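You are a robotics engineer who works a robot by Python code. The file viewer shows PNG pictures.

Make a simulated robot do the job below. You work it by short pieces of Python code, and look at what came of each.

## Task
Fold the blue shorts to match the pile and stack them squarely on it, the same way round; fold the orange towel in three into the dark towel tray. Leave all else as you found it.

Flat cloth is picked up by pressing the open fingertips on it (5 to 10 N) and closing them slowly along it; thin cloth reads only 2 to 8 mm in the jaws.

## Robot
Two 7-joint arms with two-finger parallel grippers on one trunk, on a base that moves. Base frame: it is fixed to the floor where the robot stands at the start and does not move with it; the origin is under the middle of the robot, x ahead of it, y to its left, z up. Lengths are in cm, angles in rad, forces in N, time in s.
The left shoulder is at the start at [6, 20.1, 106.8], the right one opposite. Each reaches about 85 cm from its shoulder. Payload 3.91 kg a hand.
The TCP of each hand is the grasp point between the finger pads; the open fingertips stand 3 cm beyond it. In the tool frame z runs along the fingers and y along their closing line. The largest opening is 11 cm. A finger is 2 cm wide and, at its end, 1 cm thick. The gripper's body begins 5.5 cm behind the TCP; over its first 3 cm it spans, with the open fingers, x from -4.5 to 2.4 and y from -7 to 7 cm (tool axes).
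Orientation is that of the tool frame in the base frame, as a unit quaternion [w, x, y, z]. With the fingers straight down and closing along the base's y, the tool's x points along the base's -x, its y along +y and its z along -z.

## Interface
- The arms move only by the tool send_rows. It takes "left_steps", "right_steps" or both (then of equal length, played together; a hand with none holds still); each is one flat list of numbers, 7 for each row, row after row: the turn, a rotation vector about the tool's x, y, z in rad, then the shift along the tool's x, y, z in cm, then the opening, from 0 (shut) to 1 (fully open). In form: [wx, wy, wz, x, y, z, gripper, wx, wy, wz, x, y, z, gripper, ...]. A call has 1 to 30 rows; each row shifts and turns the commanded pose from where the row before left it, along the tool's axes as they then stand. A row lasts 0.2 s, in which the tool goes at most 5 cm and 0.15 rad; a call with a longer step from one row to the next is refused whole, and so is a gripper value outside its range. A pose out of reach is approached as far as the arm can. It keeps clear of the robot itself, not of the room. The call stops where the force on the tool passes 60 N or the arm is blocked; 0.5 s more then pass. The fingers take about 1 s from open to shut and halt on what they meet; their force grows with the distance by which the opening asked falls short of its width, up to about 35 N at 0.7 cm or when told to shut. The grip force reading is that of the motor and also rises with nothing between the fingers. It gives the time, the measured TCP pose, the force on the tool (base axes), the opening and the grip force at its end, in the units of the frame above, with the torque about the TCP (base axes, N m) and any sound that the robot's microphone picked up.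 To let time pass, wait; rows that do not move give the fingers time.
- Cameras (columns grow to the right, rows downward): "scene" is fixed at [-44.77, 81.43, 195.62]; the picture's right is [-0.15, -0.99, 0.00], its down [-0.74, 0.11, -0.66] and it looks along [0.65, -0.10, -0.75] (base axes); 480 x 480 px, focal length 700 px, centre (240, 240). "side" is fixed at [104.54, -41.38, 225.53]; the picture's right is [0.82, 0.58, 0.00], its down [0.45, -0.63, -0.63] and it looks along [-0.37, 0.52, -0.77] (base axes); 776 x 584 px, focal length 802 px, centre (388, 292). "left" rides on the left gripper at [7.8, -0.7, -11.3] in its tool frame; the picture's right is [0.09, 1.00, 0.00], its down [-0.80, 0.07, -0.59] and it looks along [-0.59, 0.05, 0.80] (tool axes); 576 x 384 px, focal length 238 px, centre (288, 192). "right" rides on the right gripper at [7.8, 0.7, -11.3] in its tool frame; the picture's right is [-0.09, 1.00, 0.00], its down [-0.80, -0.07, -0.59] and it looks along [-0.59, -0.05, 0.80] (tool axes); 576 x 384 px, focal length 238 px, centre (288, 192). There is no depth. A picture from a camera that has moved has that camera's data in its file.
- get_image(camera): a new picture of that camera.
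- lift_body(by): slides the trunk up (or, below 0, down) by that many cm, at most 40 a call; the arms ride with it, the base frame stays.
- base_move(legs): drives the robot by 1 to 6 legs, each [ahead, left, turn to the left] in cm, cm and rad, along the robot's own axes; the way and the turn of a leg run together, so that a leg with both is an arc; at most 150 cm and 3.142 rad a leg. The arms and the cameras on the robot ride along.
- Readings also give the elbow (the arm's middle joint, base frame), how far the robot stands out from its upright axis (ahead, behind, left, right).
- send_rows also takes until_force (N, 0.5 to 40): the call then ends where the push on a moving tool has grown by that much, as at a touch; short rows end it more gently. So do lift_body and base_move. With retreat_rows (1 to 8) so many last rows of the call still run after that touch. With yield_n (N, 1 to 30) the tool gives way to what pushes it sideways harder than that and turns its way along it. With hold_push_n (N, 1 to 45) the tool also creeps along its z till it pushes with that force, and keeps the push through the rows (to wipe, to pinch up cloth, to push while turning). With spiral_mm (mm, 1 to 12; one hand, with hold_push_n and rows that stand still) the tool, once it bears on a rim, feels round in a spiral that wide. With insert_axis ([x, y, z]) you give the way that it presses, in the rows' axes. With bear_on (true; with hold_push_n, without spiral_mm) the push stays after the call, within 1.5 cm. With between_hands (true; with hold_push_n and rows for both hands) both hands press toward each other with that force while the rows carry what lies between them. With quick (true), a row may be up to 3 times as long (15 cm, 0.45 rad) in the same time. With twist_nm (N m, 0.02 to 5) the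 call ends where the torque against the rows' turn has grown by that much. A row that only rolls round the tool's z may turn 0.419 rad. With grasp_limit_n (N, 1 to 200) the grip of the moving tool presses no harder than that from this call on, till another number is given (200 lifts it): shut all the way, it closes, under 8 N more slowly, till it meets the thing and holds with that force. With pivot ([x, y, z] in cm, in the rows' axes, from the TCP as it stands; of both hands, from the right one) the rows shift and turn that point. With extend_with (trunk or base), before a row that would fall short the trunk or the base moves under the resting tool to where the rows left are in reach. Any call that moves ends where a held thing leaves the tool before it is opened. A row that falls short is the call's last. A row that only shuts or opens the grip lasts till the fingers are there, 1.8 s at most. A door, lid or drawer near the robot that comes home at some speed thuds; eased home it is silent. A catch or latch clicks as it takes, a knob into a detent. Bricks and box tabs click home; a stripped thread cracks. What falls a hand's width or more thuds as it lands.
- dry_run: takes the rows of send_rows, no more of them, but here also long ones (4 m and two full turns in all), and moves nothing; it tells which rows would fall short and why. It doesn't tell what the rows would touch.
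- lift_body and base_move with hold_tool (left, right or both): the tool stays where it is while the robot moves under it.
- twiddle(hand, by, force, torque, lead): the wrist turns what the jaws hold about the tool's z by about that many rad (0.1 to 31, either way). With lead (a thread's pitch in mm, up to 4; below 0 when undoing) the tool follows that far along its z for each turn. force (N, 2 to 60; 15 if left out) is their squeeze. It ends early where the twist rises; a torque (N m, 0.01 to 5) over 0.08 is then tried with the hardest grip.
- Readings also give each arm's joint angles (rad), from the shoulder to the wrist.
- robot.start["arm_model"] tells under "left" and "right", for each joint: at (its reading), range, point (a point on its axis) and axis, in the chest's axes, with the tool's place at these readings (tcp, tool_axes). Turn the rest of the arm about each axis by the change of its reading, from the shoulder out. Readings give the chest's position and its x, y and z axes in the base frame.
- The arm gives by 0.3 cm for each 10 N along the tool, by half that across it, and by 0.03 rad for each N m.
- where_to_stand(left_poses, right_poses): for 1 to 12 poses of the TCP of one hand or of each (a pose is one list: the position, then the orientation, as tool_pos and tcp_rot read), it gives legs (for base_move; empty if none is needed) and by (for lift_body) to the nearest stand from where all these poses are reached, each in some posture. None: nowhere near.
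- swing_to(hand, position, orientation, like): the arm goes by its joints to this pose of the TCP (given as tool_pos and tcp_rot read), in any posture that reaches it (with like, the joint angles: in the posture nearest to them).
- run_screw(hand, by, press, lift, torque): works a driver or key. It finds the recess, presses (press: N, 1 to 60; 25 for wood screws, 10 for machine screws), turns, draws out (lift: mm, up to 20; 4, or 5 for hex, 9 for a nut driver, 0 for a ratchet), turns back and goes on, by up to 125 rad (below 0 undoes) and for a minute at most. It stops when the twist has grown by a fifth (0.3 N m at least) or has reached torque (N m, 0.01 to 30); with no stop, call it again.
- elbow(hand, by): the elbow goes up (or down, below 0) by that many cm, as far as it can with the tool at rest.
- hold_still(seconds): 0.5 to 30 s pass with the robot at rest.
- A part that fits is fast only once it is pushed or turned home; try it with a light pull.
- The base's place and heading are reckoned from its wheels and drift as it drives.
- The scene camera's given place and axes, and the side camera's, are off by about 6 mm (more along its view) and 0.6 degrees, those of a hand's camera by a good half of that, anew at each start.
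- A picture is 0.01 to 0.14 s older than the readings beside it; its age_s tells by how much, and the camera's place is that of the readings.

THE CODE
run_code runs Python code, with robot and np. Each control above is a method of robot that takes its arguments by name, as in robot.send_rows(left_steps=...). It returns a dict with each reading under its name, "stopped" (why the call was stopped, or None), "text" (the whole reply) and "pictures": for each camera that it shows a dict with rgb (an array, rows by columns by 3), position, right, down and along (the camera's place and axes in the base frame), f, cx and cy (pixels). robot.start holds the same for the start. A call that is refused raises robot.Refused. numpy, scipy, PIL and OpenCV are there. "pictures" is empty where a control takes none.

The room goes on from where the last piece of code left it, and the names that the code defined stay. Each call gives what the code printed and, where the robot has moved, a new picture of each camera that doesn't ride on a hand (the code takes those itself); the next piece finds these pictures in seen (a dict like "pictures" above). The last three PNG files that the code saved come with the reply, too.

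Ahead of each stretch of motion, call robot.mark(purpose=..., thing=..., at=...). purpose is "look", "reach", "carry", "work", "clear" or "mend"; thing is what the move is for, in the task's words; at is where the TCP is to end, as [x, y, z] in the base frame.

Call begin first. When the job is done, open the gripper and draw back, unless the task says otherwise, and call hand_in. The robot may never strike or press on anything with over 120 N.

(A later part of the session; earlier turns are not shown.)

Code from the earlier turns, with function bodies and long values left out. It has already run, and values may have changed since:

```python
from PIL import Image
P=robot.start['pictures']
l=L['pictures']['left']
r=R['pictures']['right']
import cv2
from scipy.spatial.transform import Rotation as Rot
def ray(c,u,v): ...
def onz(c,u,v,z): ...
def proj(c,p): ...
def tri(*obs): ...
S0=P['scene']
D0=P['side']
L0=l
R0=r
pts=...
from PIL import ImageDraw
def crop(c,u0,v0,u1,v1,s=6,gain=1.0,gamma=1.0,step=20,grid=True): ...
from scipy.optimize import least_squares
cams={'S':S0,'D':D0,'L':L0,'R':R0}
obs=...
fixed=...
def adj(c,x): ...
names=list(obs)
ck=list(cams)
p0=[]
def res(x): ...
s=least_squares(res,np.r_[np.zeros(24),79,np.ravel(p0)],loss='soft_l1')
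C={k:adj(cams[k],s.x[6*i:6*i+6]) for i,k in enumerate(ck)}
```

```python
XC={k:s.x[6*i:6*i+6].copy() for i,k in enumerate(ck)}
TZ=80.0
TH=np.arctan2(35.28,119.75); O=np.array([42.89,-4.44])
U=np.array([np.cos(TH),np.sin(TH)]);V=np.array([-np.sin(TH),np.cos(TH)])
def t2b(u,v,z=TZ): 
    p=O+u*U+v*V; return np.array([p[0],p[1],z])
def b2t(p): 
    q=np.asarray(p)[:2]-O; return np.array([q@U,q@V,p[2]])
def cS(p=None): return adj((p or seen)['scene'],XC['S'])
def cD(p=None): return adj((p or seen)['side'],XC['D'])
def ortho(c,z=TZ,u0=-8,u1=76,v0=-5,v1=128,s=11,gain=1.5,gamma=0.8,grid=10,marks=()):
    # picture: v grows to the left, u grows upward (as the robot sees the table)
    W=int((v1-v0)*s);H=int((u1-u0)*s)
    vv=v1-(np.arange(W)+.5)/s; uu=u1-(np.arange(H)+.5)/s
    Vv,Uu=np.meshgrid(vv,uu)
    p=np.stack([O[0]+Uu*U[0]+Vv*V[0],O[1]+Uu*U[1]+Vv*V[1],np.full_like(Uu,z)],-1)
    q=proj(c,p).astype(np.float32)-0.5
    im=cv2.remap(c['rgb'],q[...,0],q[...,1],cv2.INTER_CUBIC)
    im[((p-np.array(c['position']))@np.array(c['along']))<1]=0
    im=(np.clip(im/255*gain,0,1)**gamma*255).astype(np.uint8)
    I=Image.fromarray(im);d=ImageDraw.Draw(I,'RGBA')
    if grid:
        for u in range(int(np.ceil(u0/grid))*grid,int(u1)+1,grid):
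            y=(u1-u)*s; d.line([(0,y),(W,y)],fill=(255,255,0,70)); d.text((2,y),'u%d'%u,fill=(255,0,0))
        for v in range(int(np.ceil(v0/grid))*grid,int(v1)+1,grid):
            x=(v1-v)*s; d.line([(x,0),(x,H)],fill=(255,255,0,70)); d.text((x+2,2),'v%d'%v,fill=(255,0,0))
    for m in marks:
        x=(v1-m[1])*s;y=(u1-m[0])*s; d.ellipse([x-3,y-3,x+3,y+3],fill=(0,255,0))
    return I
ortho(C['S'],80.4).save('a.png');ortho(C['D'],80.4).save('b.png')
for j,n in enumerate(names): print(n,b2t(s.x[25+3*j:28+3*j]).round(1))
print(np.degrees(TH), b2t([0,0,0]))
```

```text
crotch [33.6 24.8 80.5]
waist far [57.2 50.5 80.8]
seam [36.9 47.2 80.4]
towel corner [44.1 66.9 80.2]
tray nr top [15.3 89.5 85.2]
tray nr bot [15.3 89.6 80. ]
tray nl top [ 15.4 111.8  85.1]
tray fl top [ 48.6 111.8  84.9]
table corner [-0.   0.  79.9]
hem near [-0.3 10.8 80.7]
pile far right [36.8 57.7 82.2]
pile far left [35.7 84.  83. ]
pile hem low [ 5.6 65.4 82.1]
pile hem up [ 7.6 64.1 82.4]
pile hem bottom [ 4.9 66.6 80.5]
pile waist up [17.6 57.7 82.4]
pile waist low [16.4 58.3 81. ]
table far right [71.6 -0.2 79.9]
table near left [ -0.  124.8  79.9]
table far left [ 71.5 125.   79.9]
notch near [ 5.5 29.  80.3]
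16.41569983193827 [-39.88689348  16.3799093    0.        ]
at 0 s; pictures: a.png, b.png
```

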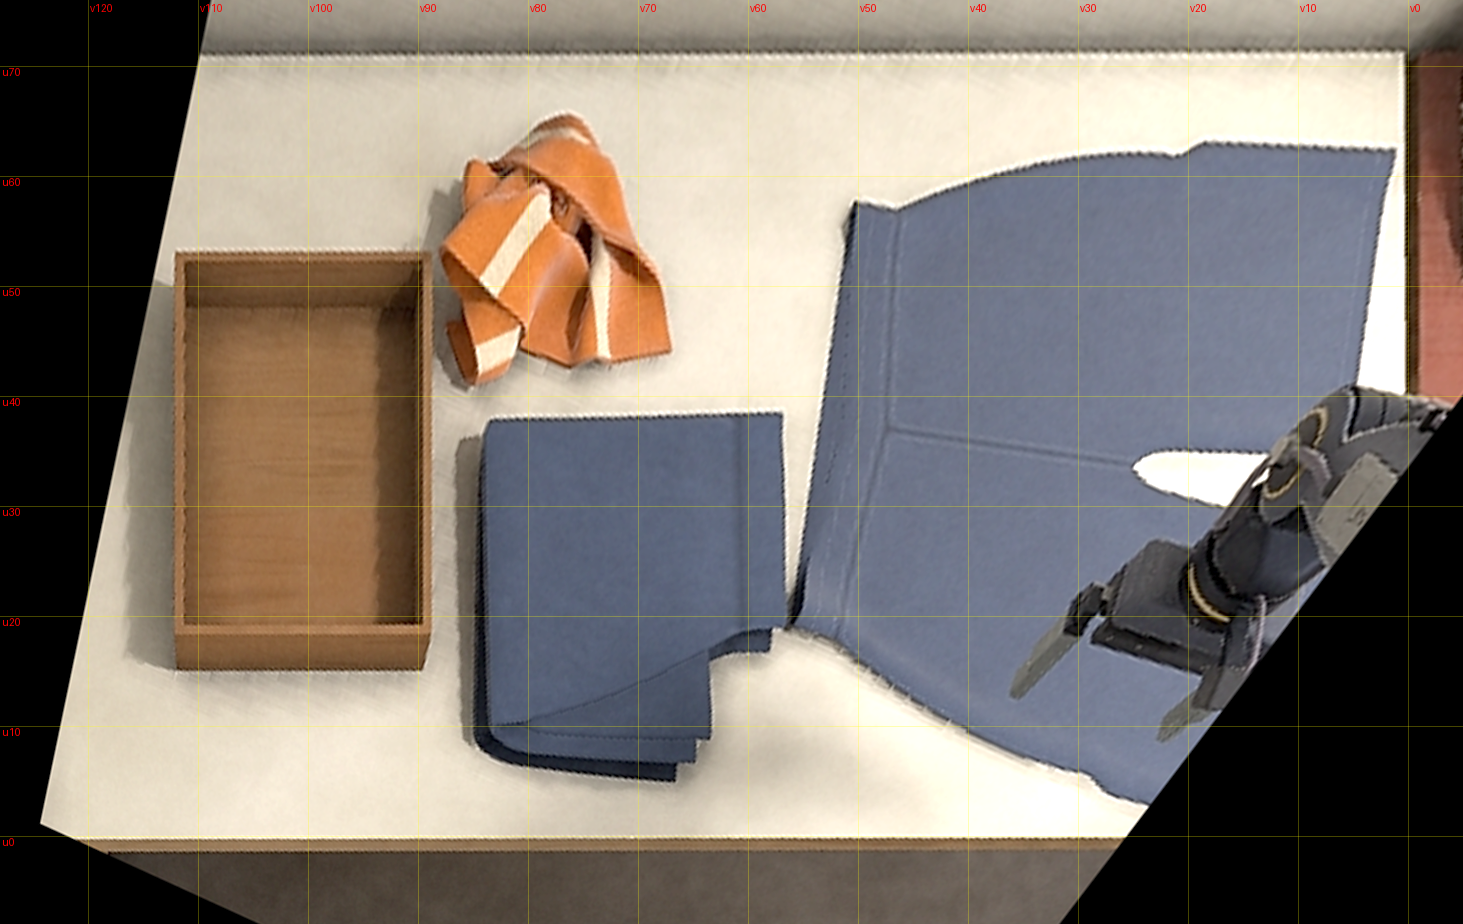

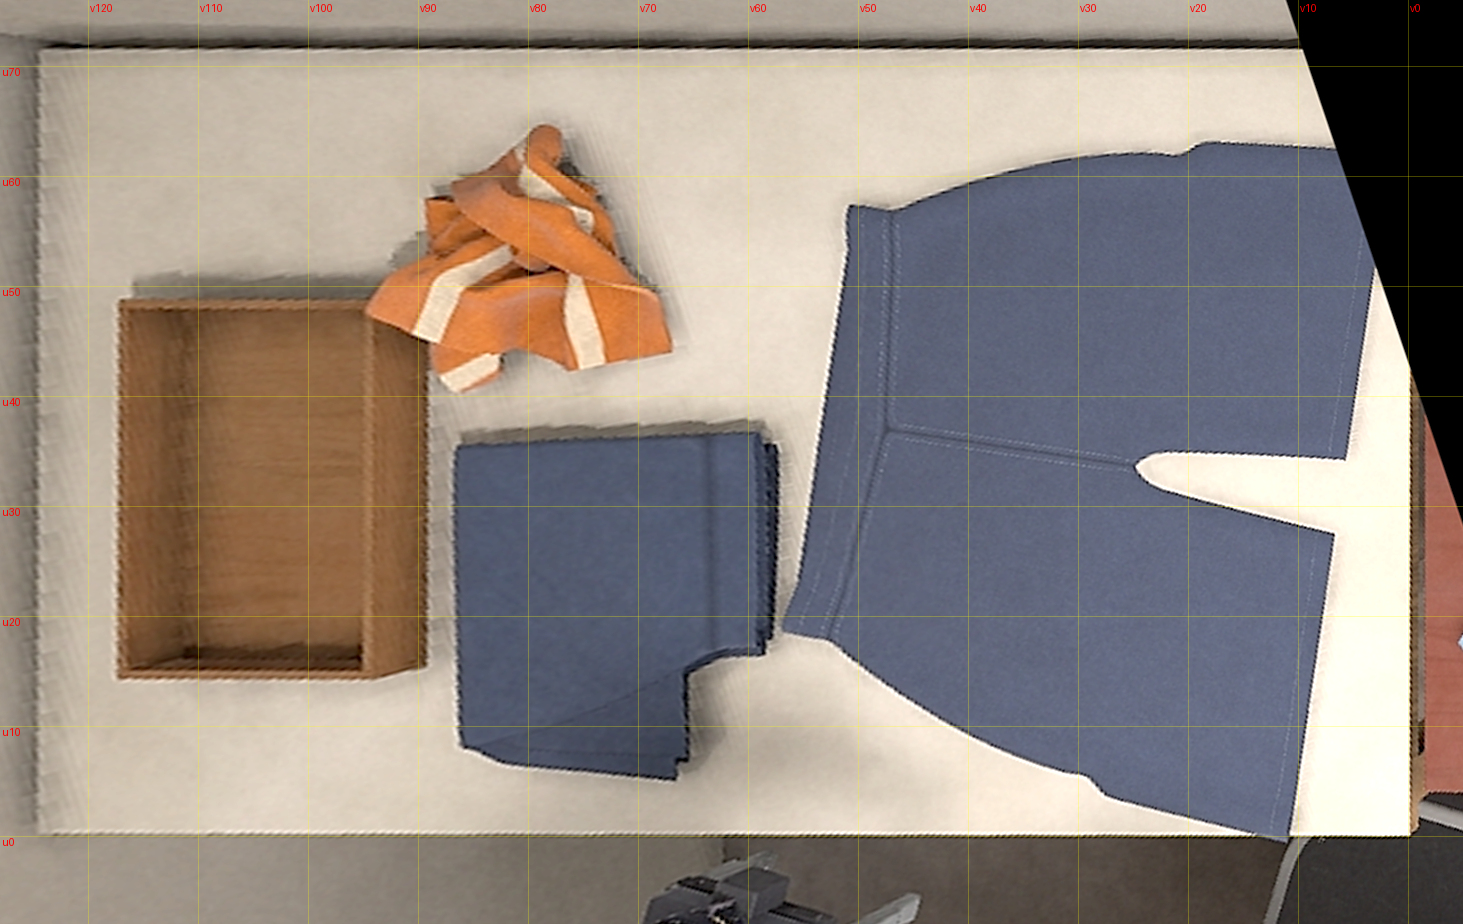

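```python
a=crop(S0,240,140,340,290,s=7,gain=2.0,gamma=0.8); b=crop(S0,100,155,225,255,s=8,gain=1.3,gamma=0.9)
I=Image.new('RGB',(a.width+b.width,max(a.height,b.height)));I.paste(a,(0,0));I.paste(b,(a.width,0));I.save('a.png')
crop(D0,530,220,650,320,s=10,gain=1.4,gamma=0.9).save('b.png')
crop(D0,0,230,300,584,s=4,gain=2.5,gamma=0.8).save('c.png')
```

```text
at 0 s; pictures: a.png, b.png, c.png
```

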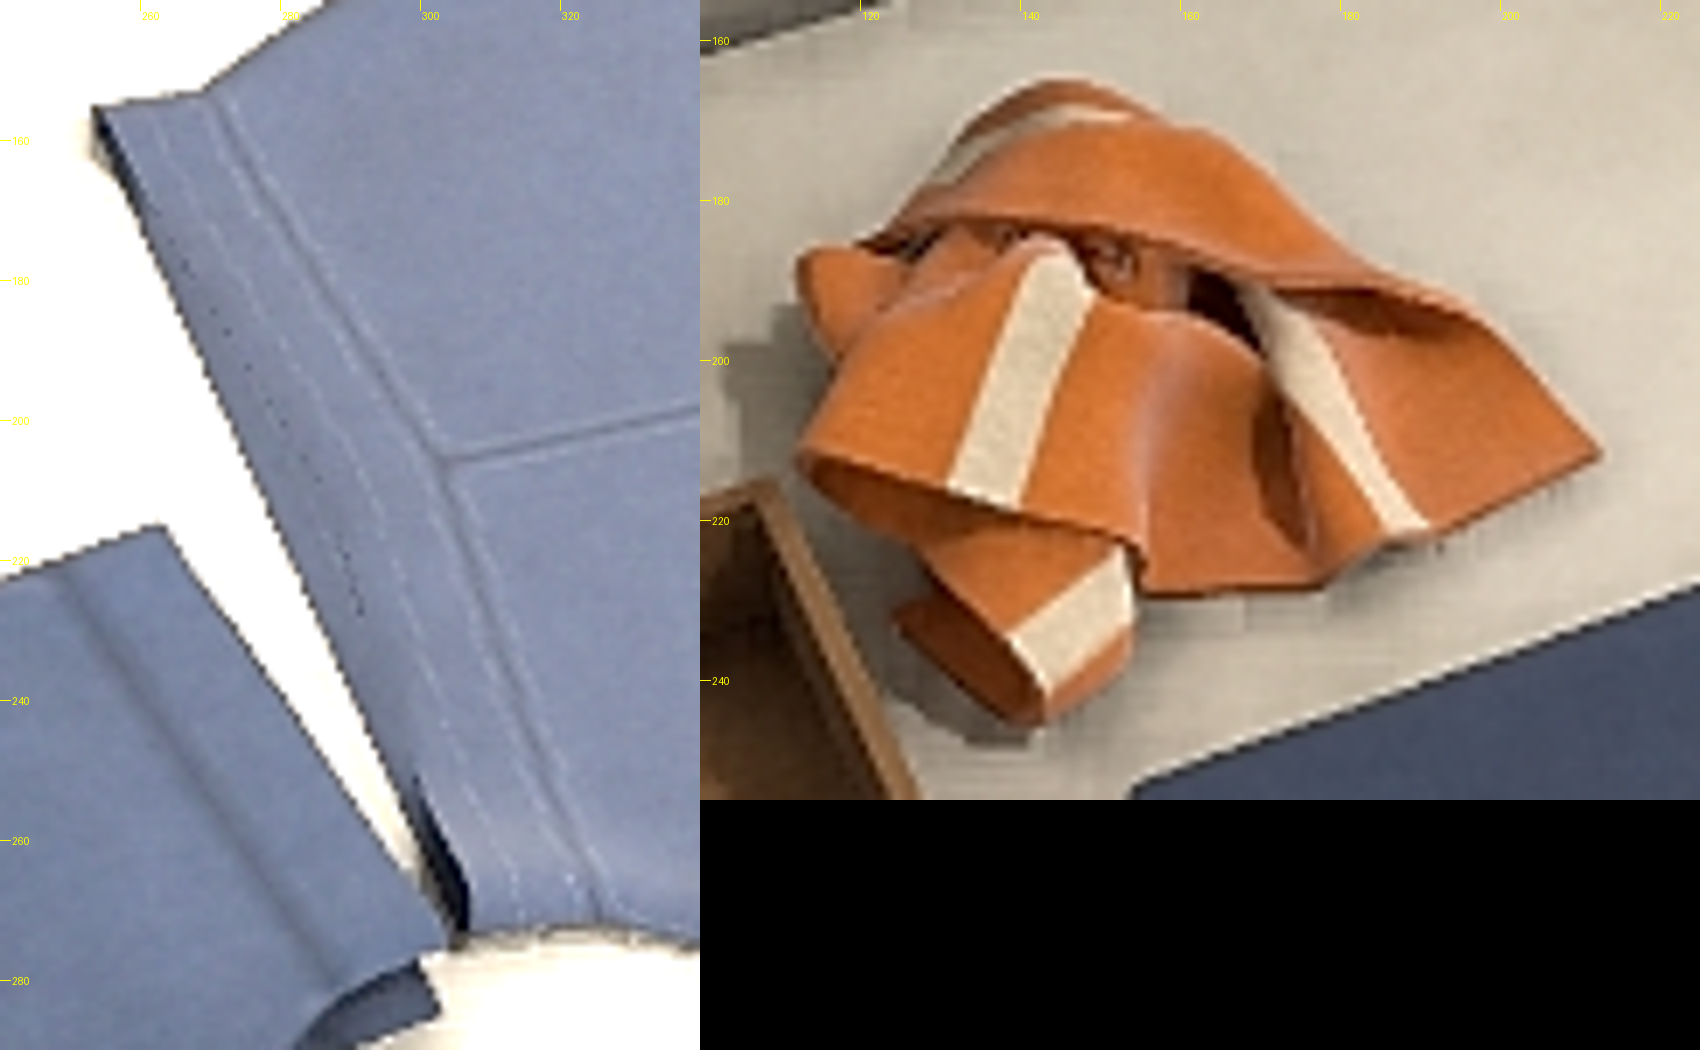

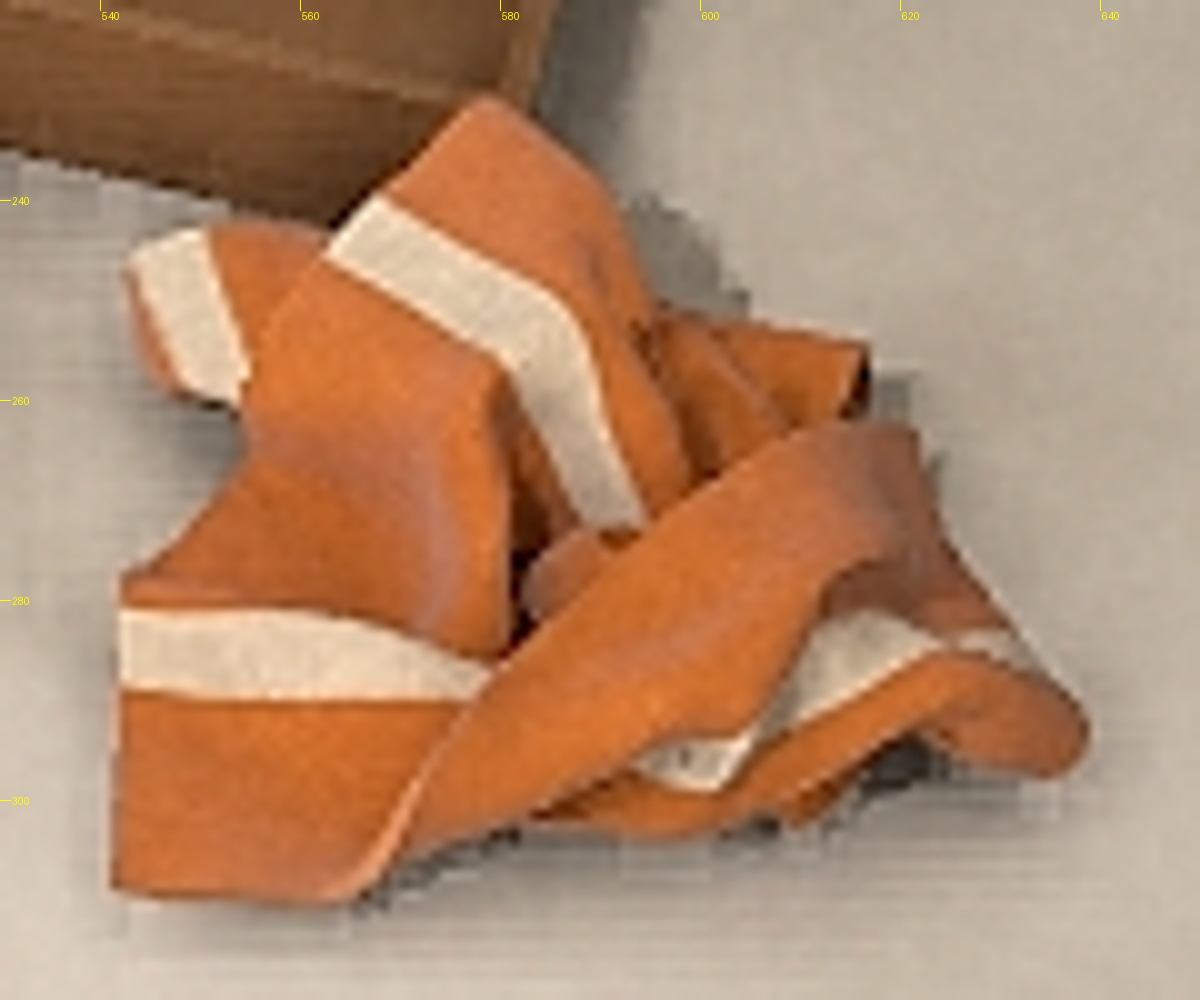

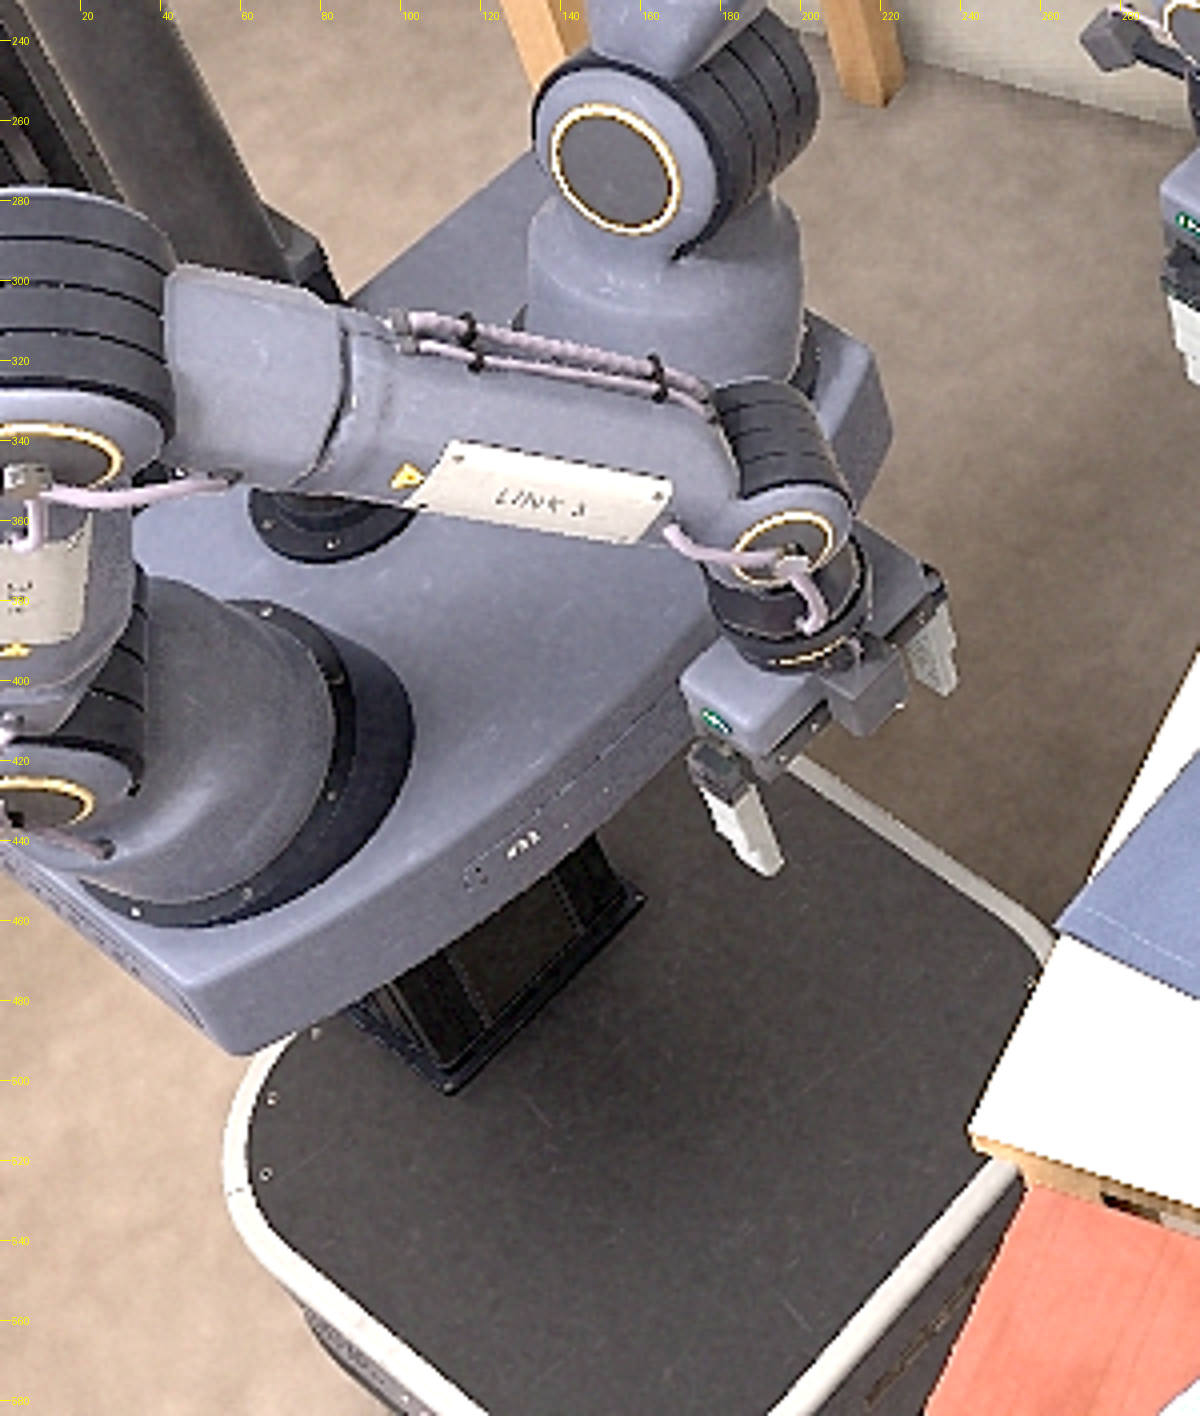

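```python
D=C['D']
def sym(a,b):
    f=lambda x:np.r_[proj(D,[x[0],-x[1],x[2]])-a,proj(D,[x[0],x[1],x[2]])-b]
    r=least_squares(f,[15,25,85]);return r.x.round(1),r.fun.round(1)
print('plate top',sym([50,477],[215,316]));print('plate bottom',sym([59,494],[223,338]))
for z in(80,83,86,89): print(z,[onz(D,u,v,z).round(1) for u,v in[(110,440),(150,410),(175,390)]],[onz(D,u,v,z).round(1) for u,v in[(100,472),(150,437),(172,420)]])
for z in(20,25,30,35):
    print('base',z,[onz(D,u,v,z).round(1) for u,v in[(56,520),(70,550),(120,583),(205,583),(254,522),(262,462),(200,420)]],[onz(R0,u,v,z).round(1) for u,v in[(192,2),(232,27),(325,16),(345,2)]])
print('col',[onz(D,u,v,28).round(1) for u,v in[(112,504),(161,455),(88,483)]])
print('leg foot',b2t(onz(C['S'],1395/3,1278/3,0)),b2t(onz(C['S'],1368/3,1250/3,0)),b2t(onz(C['R'],578/2,(925-768)/2,0)),b2t(onz(C['R'],560/2,(925-768)/2,0)))
print('blue table',[b2t(onz(D,u,v,z)).round(1) for u,v,z in[(113,163,80),(113,163,72),(219,256,0),(190,72,80)]])
print('wall left',b2t(onz(D,300,265,0)), 'wall far?',b2t(onz(D,687,172,80)))
Image.fromarray(R0['rgb']).resize((1152,768),Image.LANCZOS).save('a.png')
```

```text
plate top (array([13.8, 22.3, 91.4]), array([-1.2, -1.2,  1.3,  1.4]))
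plate bottom (array([13.5, 22.6, 83.7]), array([ 0.7,  0.7, -0.8, -0.8]))
80 [array([10.1, -8.2, 80. ]), array([11.6,  1.5, 80. ]), array([12.4,  8.1, 80. ])] [array([ 13.9, -14.3,  80. ]), array([16.3, -3. , 80. ]), array([17.2,  2.4, 80. ])]
83 [array([12. , -8.9, 83. ]), array([13.5,  0.6, 83. ]), array([14.3,  7.1, 83. ])] [array([ 15.7, -14.9,  83. ]), array([18.1, -3.8, 83. ]), array([18.9,  1.6, 83. ])]
86 [array([14. , -9.6, 86. ]), array([15.4, -0.2, 86. ]), array([16.2,  6.1, 86. ])] [array([ 17.6, -15.4,  86. ]), array([19.9, -4.6, 86. ]), array([20.7,  0.7, 86. ])]
89 [array([ 15.9, -10.2,  89. ]), array([17.3, -1.1, 89. ]), array([18.1,  5.1, 89. ])] [array([ 19.5, -16. ,  89. ]), array([21.7, -5.4, 89. ]), array([22.5, -0.2, 89. ])]
base 20 [array([-22.3, -19.8,  20. ]), array([-12.7, -23.2,  20. ]), array([  4.6, -21.7,  20. ]), array([22.5, -9.1, 20. ]), array([21.9, 10.5, 20. ]), array([12. , 25.2, 20. ]), array([-12. ,  25.1,  20. ])] [array([ 17.3, -23. ,  20. ]), array([ 24. , -13.1,  20. ]), array([23.9, 14.3, 20. ]), array([21.2, 19.9, 20. ])]
base 25 [array([-19.2, -20.3,  25. ]), array([ -9.8, -23.7,  25. ]), array([  7.1, -22.1,  25. ]), array([24.5, -9.9, 25. ]), array([23.9,  9.2, 25. ]), array([14.2, 23.6, 25. ]), array([-9.1, 23.5, 25. ])] [array([ 17.7, -21.5,  25. ]), array([ 24. , -12.2,  25. ]), array([23.8, 13.7, 25. ]), array([21.3, 19. , 25. ])]
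base 30 [array([-16.1, -20.9,  30. ]), array([ -7. , -24.1,  30. ]), array([  9.5, -22.6,  30. ]), array([ 26.5, -10.7,  30. ]), array([25.9,  8. , 30. ]), array([16.5, 22. , 30. ]), array([-6.3, 21.9, 30. ])] [array([ 18. , -19.9,  30. ]), array([ 23.9, -11.2,  30. ]), array([23.7, 13.1, 30. ]), array([21.4, 18. , 30. ])]
base 35 [array([-13. , -21.4,  35. ]), array([ -4.1, -24.5,  35. ]), array([ 11.9, -23.1,  35. ]), array([ 28.5, -11.5,  35. ]), array([27.9,  6.7, 35. ]), array([18.7, 20.4, 35. ]), array([-3.5, 20.3, 35. ])] [array([ 18.3, -18.4,  35. ]), array([ 23.8, -10.2,  35. ]), array([23.7, 12.4, 35. ]), array([21.5, 17.1, 35. ])]
col [array([-8.8, -9.2, 28. ]), array([-8.5,  8.4, 28. ]), array([-18.6,  -8.8,  28. ])]
leg foot [1.70161329 4.64673127 0.        ] [5.37785452 5.2682935  0.        ] [2.70752435 6.35023891 0.        ] [1.35886862 2.92443202 0.        ]
blue table [array([-76.9,  80.2,  80. ]), array([-83.7,  87.5,  72. ]), array([-79.5, 119.6,   0. ]), array([-76.5, 124.1,  80. ])]
wall left [-48.54746154 125.10454888   0.        ] wall far? [ 71.22279815 125.49820129  80.        ]
at 0 s; pictures: a.png
```

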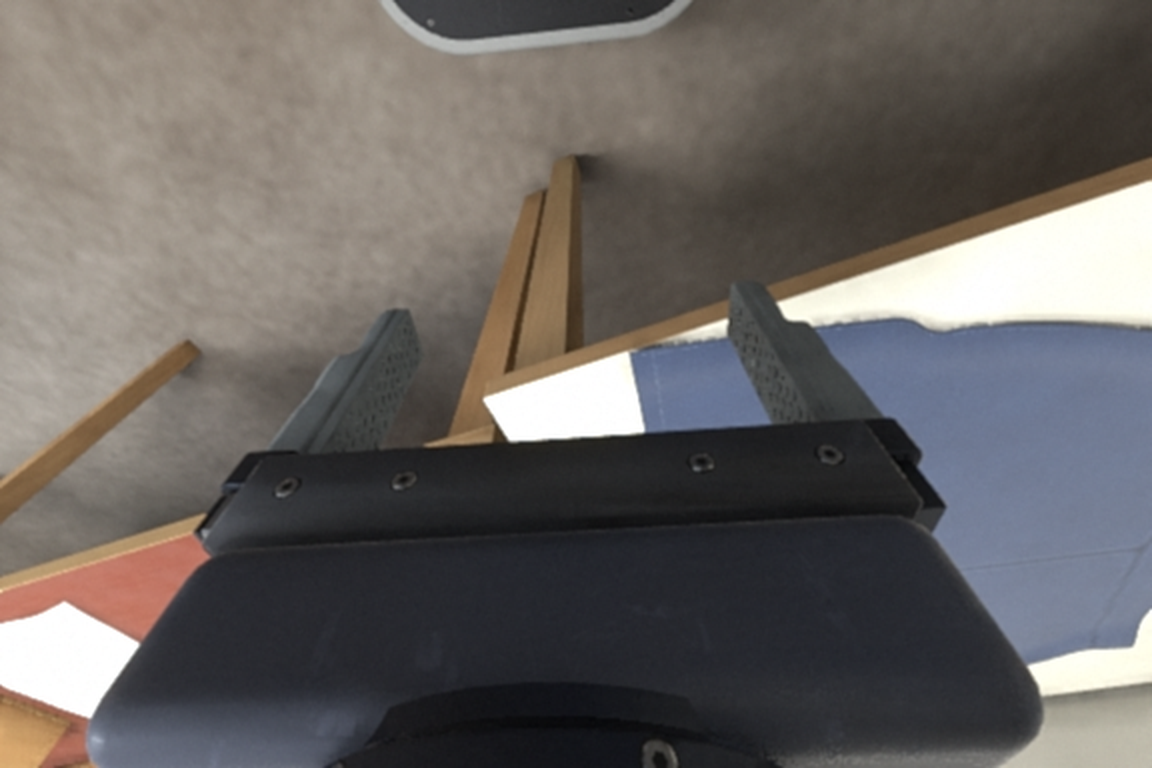

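```python
from scipy.spatial.transform import Slerp
from scipy.interpolate import PchipInterpolator
print('card foot',[b2t(onz(C['S'],1368/3,333/3,z)).round(1) for z in(76,80)],[b2t(onz(C['S'],1248/3,222/3,z)).round(1) for z in(76,80)])
ST=dict(robot.start)
def upd(r,show=True):
    for k,v in r.items():
        if k not in('pictures','text'): ST[k]=v
    if show:
        print('stopped:',r.get('stopped'),'t',r.get('time'))
        for h in('left','right'):
            p,Rm=pose(h); print(h,'uvz',b2t(true(p)).round(2),'F',ST[h+'_contact_force'],'w',ST[h+'_grip_width'],'gf',ST[h+'_finger_force'],'q',ST[h+'_joint angles'])
        x=ST['robot x, y, heading']; print('base',b2t(true([x[0],x[1],0]))[:2].round(1),round(np.degrees(x[2]+DR[2]-TH),1),'chest z',ST['chest position'][2], {k:v for k,v in r.items() if 'sound' in k or 'heard' in k})
    return r
DR=np.zeros(3)   # drift: true = Rz(DR[2])*(told-PIV)+PIV+DR[:2]
PIV=np.array([60.,50.,0.])
def Rz(a): return Rot.from_rotvec([0,0,a]).as_matrix()
def true(p): return Rz(DR[2])@(np.asarray(p,float)-PIV)+PIV+[DR[0],DR[1],0]
def told(p): return Rz(-DR[2])@(np.asarray(p,float)-PIV-[DR[0],DR[1],0])+PIV
def pose(h):
    q=ST[h+'_tcp_rot']; return np.array(ST[h+'_tool_pos'],float),Rot.from_quat([q[1],q[2],q[3],q[0]]).as_matrix()
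RT=Rz(TH)
def tpose(h):
    p,Rm=pose(h); return b2t(true(p)),RT.T@Rz(DR[2])@Rm
def ori(yaw=0,tilt=0,tdir=0):
    # table axes. yaw (deg): 0 = closing along v, camera toward the robot. fingers lean by tilt toward the direction tdir (deg from +u)
    R0_=Rz(np.radians(yaw))@np.diag([-1.,1,-1]); d=np.array([np.cos(np.radians(tdir)),np.sin(np.radians(tdir)),0])
    return Rot.from_rotvec(np.cross([0,0,-1],d)*np.radians(tilt)).as_matrix()@R0_
GR={'left':1.0,'right':1.0}
def sample(h,wps,n,ease=True,ts=None):
    p,Rm=tpose(h); ps=[p]+[np.array(w[0],float) for w in wps]; Rs=[Rm]; gs=[GR[h]]
    for w in wps:
        Rs.append(Rs[-1] if w[1] is None else w[1]); gs.append(gs[-1] if w[2] is None else w[2])
    if ts is None:
        d=[max(np.linalg.norm(ps[i+1]-ps[i])/5,Rot.from_matrix(Rs[i].T@Rs[i+1]).magnitude()/0.15,1e-3) for i in range(len(wps))]
        ts=np.r_[0,np.cumsum(d)]/np.sum(d)
    else: ts=np.r_[0,ts]
    x=np.arange(1,n+1)/n
    if ease: x=0.55*x+0.45*(1-np.cos(np.pi*x))/2
    x=np.clip(x,0,1); ts[-1]=1
    Pp=PchipInterpolator(ts,np.array(ps))(x); RR=Slerp(ts,Rot.from_matrix(np.array(Rs)))(x).as_matrix(); G=np.interp(x,ts,gs)
    rows=[]
    for a,b,g in zip(Pp,RR,G):
        rows.append(np.r_[Rot.from_matrix(Rm.T@b).as_rotvec(),Rm.T@(a-p),np.clip(g,0,1)]); p,Rm=a,b
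    return np.array(rows)
def plan(left=None,right=None,vmax=4.0,wmax=0.135,n=None,ease=True,ts=None):
    H={k:v for k,v in(('left',left),('right',right)) if v}
    for m in ([n] if n else range(1,200)):
        rows={h:sample(h,w,m,ease,ts) for h,w in H.items()}
        if n or all(np.linalg.norm(r[:,3:6],axis=1).max()<=vmax and np.linalg.norm(r[:,:3],axis=1).max()<=wmax for r in rows.values()): return rows
def dry(rows):
    r=robot.dry_run(**{h+'_steps':[float(x) for x in v[:30].ravel()] for h,v in rows.items()}); print(len(next(iter(rows.values()))),'rows;',r['text'][:900])
def send(rows,show=True,**kw):
    n=len(next(iter(rows.values())))
    for i in range(0,n,30):
        r=robot.send_rows(**{h+'_steps':[float(x) for x in v[i:i+30].ravel()] for h,v in rows.items()},**kw)
        for h,v in rows.items(): GR[h]=float(v[i:i+30][-1,6])
        upd(r,show and (i+30>=n or bool(r['stopped'])))
        if r['stopped']: break
    return r
def mark(purpose,thing,uvz): robot.mark(purpose=purpose,thing=thing,at=[round(float(x),1) for x in told(t2b(*uvz))])
def leg_to(u,v,hd,frm=None):
    if frm is None:
        x=ST['robot x, y, heading']; p=b2t(true([x[0],x[1],0])); frm=(p[0],p[1],np.degrees(x[2]+DR[2]-TH))
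    th=np.radians(hd-frm[2]); d=(Rz(-np.radians(frm[2]))@[u-frm[0],v-frm[1],0])
    k=1 if abs(th)<1e-6 else (th/2)/np.sin(th/2)
    d=k*Rz(-th/2)@d
    return [float(d[0]),float(d[1]),float(th)]
def hand(h):
    c=adj(robot.get_image(camera=h)['pictures'][h],np.zeros(6)); c['told']=dict(c)
    c['position']=true(c['position'])
    for k in('right','down','along'): c[k]=Rz(DR[2])@c[k]
    return c
SA=np.array([0.989,-0.146]);SB=np.array([0.146,0.989]);SO=np.array([36.9,47.2])
def sh(a,b,z): p=SO+a*SA+b*SB; return np.array([p[0],p[1],z])
print(leg_to(-30,34.5,0),sh(28,-38.5,83),sh(17,3.5,83))
def quat(Rt):
    q=Rot.from_matrix(Rz(-DR[2])@RT@Rt).as_quat(); return [float(q[3]),float(q[0]),float(q[1]),float(q[2])]
def P7(uvz,Rt): return [float(x) for x in told(t2b(*uvz))]+quat(Rt)
print(robot.where_to_stand(left_poses=[P7(sh(17,3.5,83),ori(-98.4))],right_poses=[P7(sh(28,-38.5,83),ori(81.6))])['text'])
```

```text
card foot [array([ 55.5, -10.1,  76. ]), array([51.6, -6.2, 80. ])] [array([74.4, -9.8, 76. ]), array([70. , -5.9, 80. ])]
[7.417912099580935, 19.85443655525751, 0.2915080110864026] [58.971   5.0355 83.    ] [54.224  48.1795 83.    ]
legs: [[30.0, 30.0, 0.0], [0.0, 0.0, 0.262]]
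by: -20.0
at 0 s; pictures: scene, side
```

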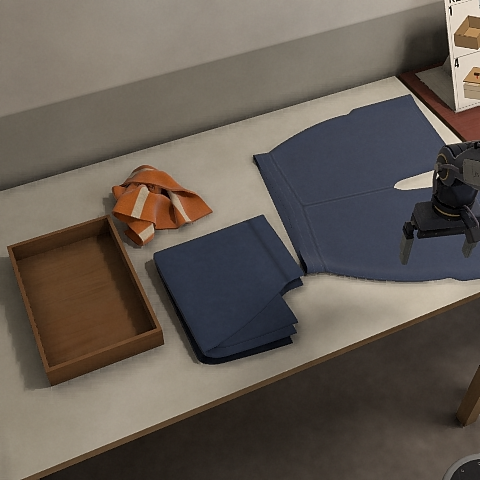

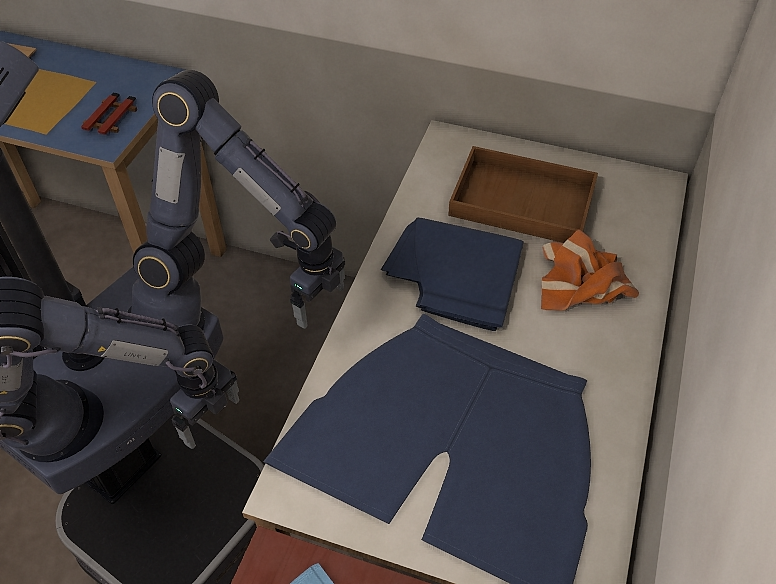

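```python
AM=robot.start['arm_model']
def fk(h,q):
    m=AM[h]; Rm=np.eye(3); t=np.zeros(3); pts=[]
    for i in range(7):
        ax=np.array(m['axis'][i]);ax/=np.linalg.norm(ax);pt=np.array(m['point'][i]); pts.append(Rm@pt+t)
        Ri=Rot.from_rotvec(ax*(q[i]-m['at'][i])).as_matrix(); t=Rm@(pt-Ri@pt)+t; Rm=Rm@Ri
    return Rm@np.array(m['tcp'])+t,Rm@np.array(m['tool_axes']).T,np.array(pts)
def ik(h,uvz,Rt,base,cz,q0=None):
    Rb=Rz(np.radians(base[2])); p=Rb.T@(np.array(uvz,float)-[base[0],base[1],cz]); Rm=Rb.T@Rt
    rg=np.array(AM[h]['range']); q0=np.array(AM[h]['at'] if q0 is None else q0)
    def f(q):
        a,b,_=fk(h,q); return np.r_[a-p,20*Rot.from_matrix(b.T@Rm).as_rotvec(),0.05*(q-q0),0.3*q[2]]
    r=least_squares(f,np.clip(q0,rg[:,0]+.06,rg[:,1]-.06),bounds=(rg[:,0]+.05,rg[:,1]-.05))
    e=Rb@fk(h,r.x)[2][3]+[base[0],base[1],cz]
    return r.x,np.linalg.norm(r.fun[:6]),e
def chk(h,seq,base,cz,q0=None):
    for uvz,Rt in seq:
        q0,e,el=ik(h,uvz,Rt,base,cz,q0); print(h,np.round(uvz,1),'err %.2f'%e,q0.round(2),'elbow',el.round(0))
    return q0
Y=-98.4
for base in[(-7,34.5,0)]:
    ql=chk('left',[(sh(17,3.5,83),ori(Y)),(sh(0,3.5,100),ori(Y,40,-8.4))],base,112)
    qr=chk('right',[(sh(29,-38.5,83),ori(Y)),(sh(0,-38.5,112),ori(Y,40,-8.4))],base,112)
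for base in[(-40,34.5,0)]:
    chk('left',[(sh(0,3.5,100),ori(Y,40,-8.4)),(sh(-19,3.5,84),ori(Y,50,-8.4))],base,112,ql)
    chk('right',[(sh(0,-38.5,112),ori(Y,40,-8.4)),(sh(-31,-38.5,84),ori(Y,50,-8.4))],base,112,qr)
```

```text
left [54.2 48.2 83. ] err 0.00 [-0.04  1.26  0.02  1.04 -0.47  0.92 -1.36] elbow [ 31.  57. 122.]
left [ 37.4  50.7 100. ] err 0.00 [-0.06  0.39  0.07  2.33 -2.32  0.38  0.53] elbow [ 12.  64. 142.]
right [60.   4.9 83. ] err 0.00 [ 0.19  1.38 -0.01  0.57 -0.36  1.16  1.67] elbow [ 31.   6. 116.]
right [ 31.3   9.1 112. ] err 0.00 [-0.1  -0.19  0.02  2.35 -1.05  0.51  2.53] elbow [ -8.   2. 143.]
left [ 37.4  50.7 100. ] err 0.00 [-0.01  1.1   0.1   0.89 -0.59  0.52 -1.4 ] elbow [ -4.  59. 127.]
left [18.6 53.4 84. ] err 0.00 [ 0.14  1.06 -0.03  1.81 -0.04 -0.61 -1.98] elbow [ -5.  64. 126.]
right [ 31.3   9.1 112. ] err 0.00 [-0.04  0.73  0.01  1.14 -0.69  0.65  2.06] elbow [-12.   6. 136.]
right [ 0.6 13.6 84. ] err 0.00 [ 0.14  1.12 -0.04  2.38  0.19 -1.31  1.27] elbow [ -4.   5. 124.]
at 0 s; pictures: none, as the robot has not moved
```

```python
mark('reach','blue shorts',(24,37.5,100))
upd(robot.lift_body(by=6.0),False)
l1=leg_to(-29,35,0); l2=[13.0,0,0]
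print(l1)
r=upd(robot.base_move(legs=[l1,l2])); print(r['text'])
```

```text
[8.3379436371567, 20.496644830974393, 0.2915080110864026]
stopped: None t 4.3
left uvz [ 17.23  70.03 105.57] F [0.1, -0.2, -0.3] w 11.0 gf 0.2 q [0.284, 0.045, -0.026, 2.079, -0.41, 0.951, -0.08]
right uvz [ 15.19  38.79 100.47] F [0.2, 0.3, -0.1] w 11.0 gf 0.0 q [-0.771, 0.63, 0.012, 2.016, -0.363, 0.782, 1.079]
base [-15.4  35.5] 0.1 chest z 112.76 {}
time: 4.3
left_tool_pos: [39.63, 67.61, 105.57]
left_tcp_rot: [-0.002, -0.144, 0.99, -0.001]
left_contact_force: [0.1, -0.2, -0.3]
left_ft_torque: [0.02, 0.01, -0.01]
left_grip_width: 11.0
left_finger_force: 0.2
left_joint angles: [0.284, 0.045, -0.026, 2.079, -0.41, 0.951, -0.08]
left_elbow: [15.9, 58.4, 144.4]
right_tool_pos: [46.5, 37.06, 100.47]
right_tcp_rot: [-0.001, -0.144, 0.99, -0.001]
right_contact_force: [0.2, 0.3, -0.1]
right_ft_torque: [-0.06, 0.02, -0.01]
right_grip_width: 11.0
right_finger_force: 0.0
right_joint angles: [-0.771, 0.63, 0.012, 2.016, -0.363, 0.782, 1.079]
right_elbow: [41.9, 15.4, 143.2]
trunk travel left (down, up): [-57.2, 1.8]
robot x, y, heading: [18.04, 25.29, 0.288]
stands out: [38.0, 29.0, 41.0, 30.0]
chest position: [17.95, 25.63, 112.76]
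chest axes: [[0.9588, 0.2841, -0.0016], [-0.2841, 0.9588, -0.0009], [0.0013, 0.0014, 1.0]]
at 4 s; pictures: scene, side
```

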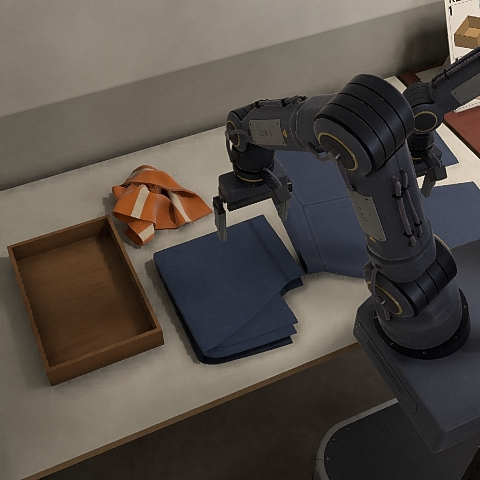

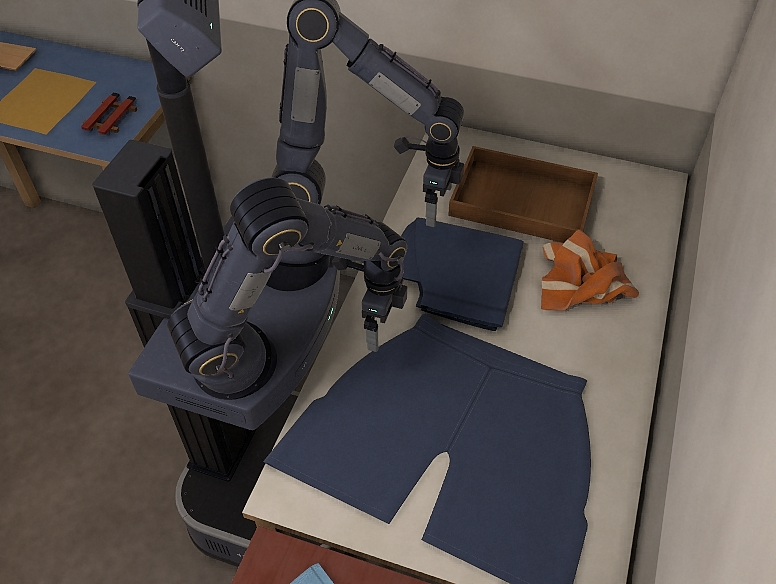

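```python
L1=hand('left');R1=hand('right')
crop(L1,0,0,576,300,s=3,gain=1.6,gamma=0.75,step=50).save('a.png')
crop(R1,0,0,576,300,s=3,gain=1.0,gamma=0.9,step=50).save('b.png')
def tips(h):
    p,Rm=pose(h); w=ST[h+'_grip_width']/2+0.5
    return [true(p+Rm@[0,sg*w,3]) for sg in(-1,1)]
def tipview(s=9,w=28):
    ims=[]
    for c in(cD(),cS()):
        for h in('left','right'):
            q=proj(c,np.array(tips(h))); m=q.mean(0).astype(int); ww=w+12
            H_,W_=c['rgb'].shape[:2]
            u0=int(np.clip(m[0]-ww,0,W_-2*ww));v0=int(np.clip(m[1]-ww,0,H_-2*ww))
            I=crop(c,u0,v0,u0+2*ww,v0+2*ww,s=s,gain=1.8,gamma=0.8,step=10); d=ImageDraw.Draw(I)
            for x in q: 
                a,b=(x-[u0,v0])*s; d.ellipse([a-3,b-3,a+3,b+3],fill=(255,0,0))
            ims.append(I)
    I=Image.new('RGB',(2*ims[0].width,2*ims[0].height))
    for i,m in enumerate(ims): I.paste(m,((i%2)*m.width,(i//2)*m.height))
    return I
tipview().save('c.png')
```

```text
at 4 s; pictures: a.png, b.png, c.png
```

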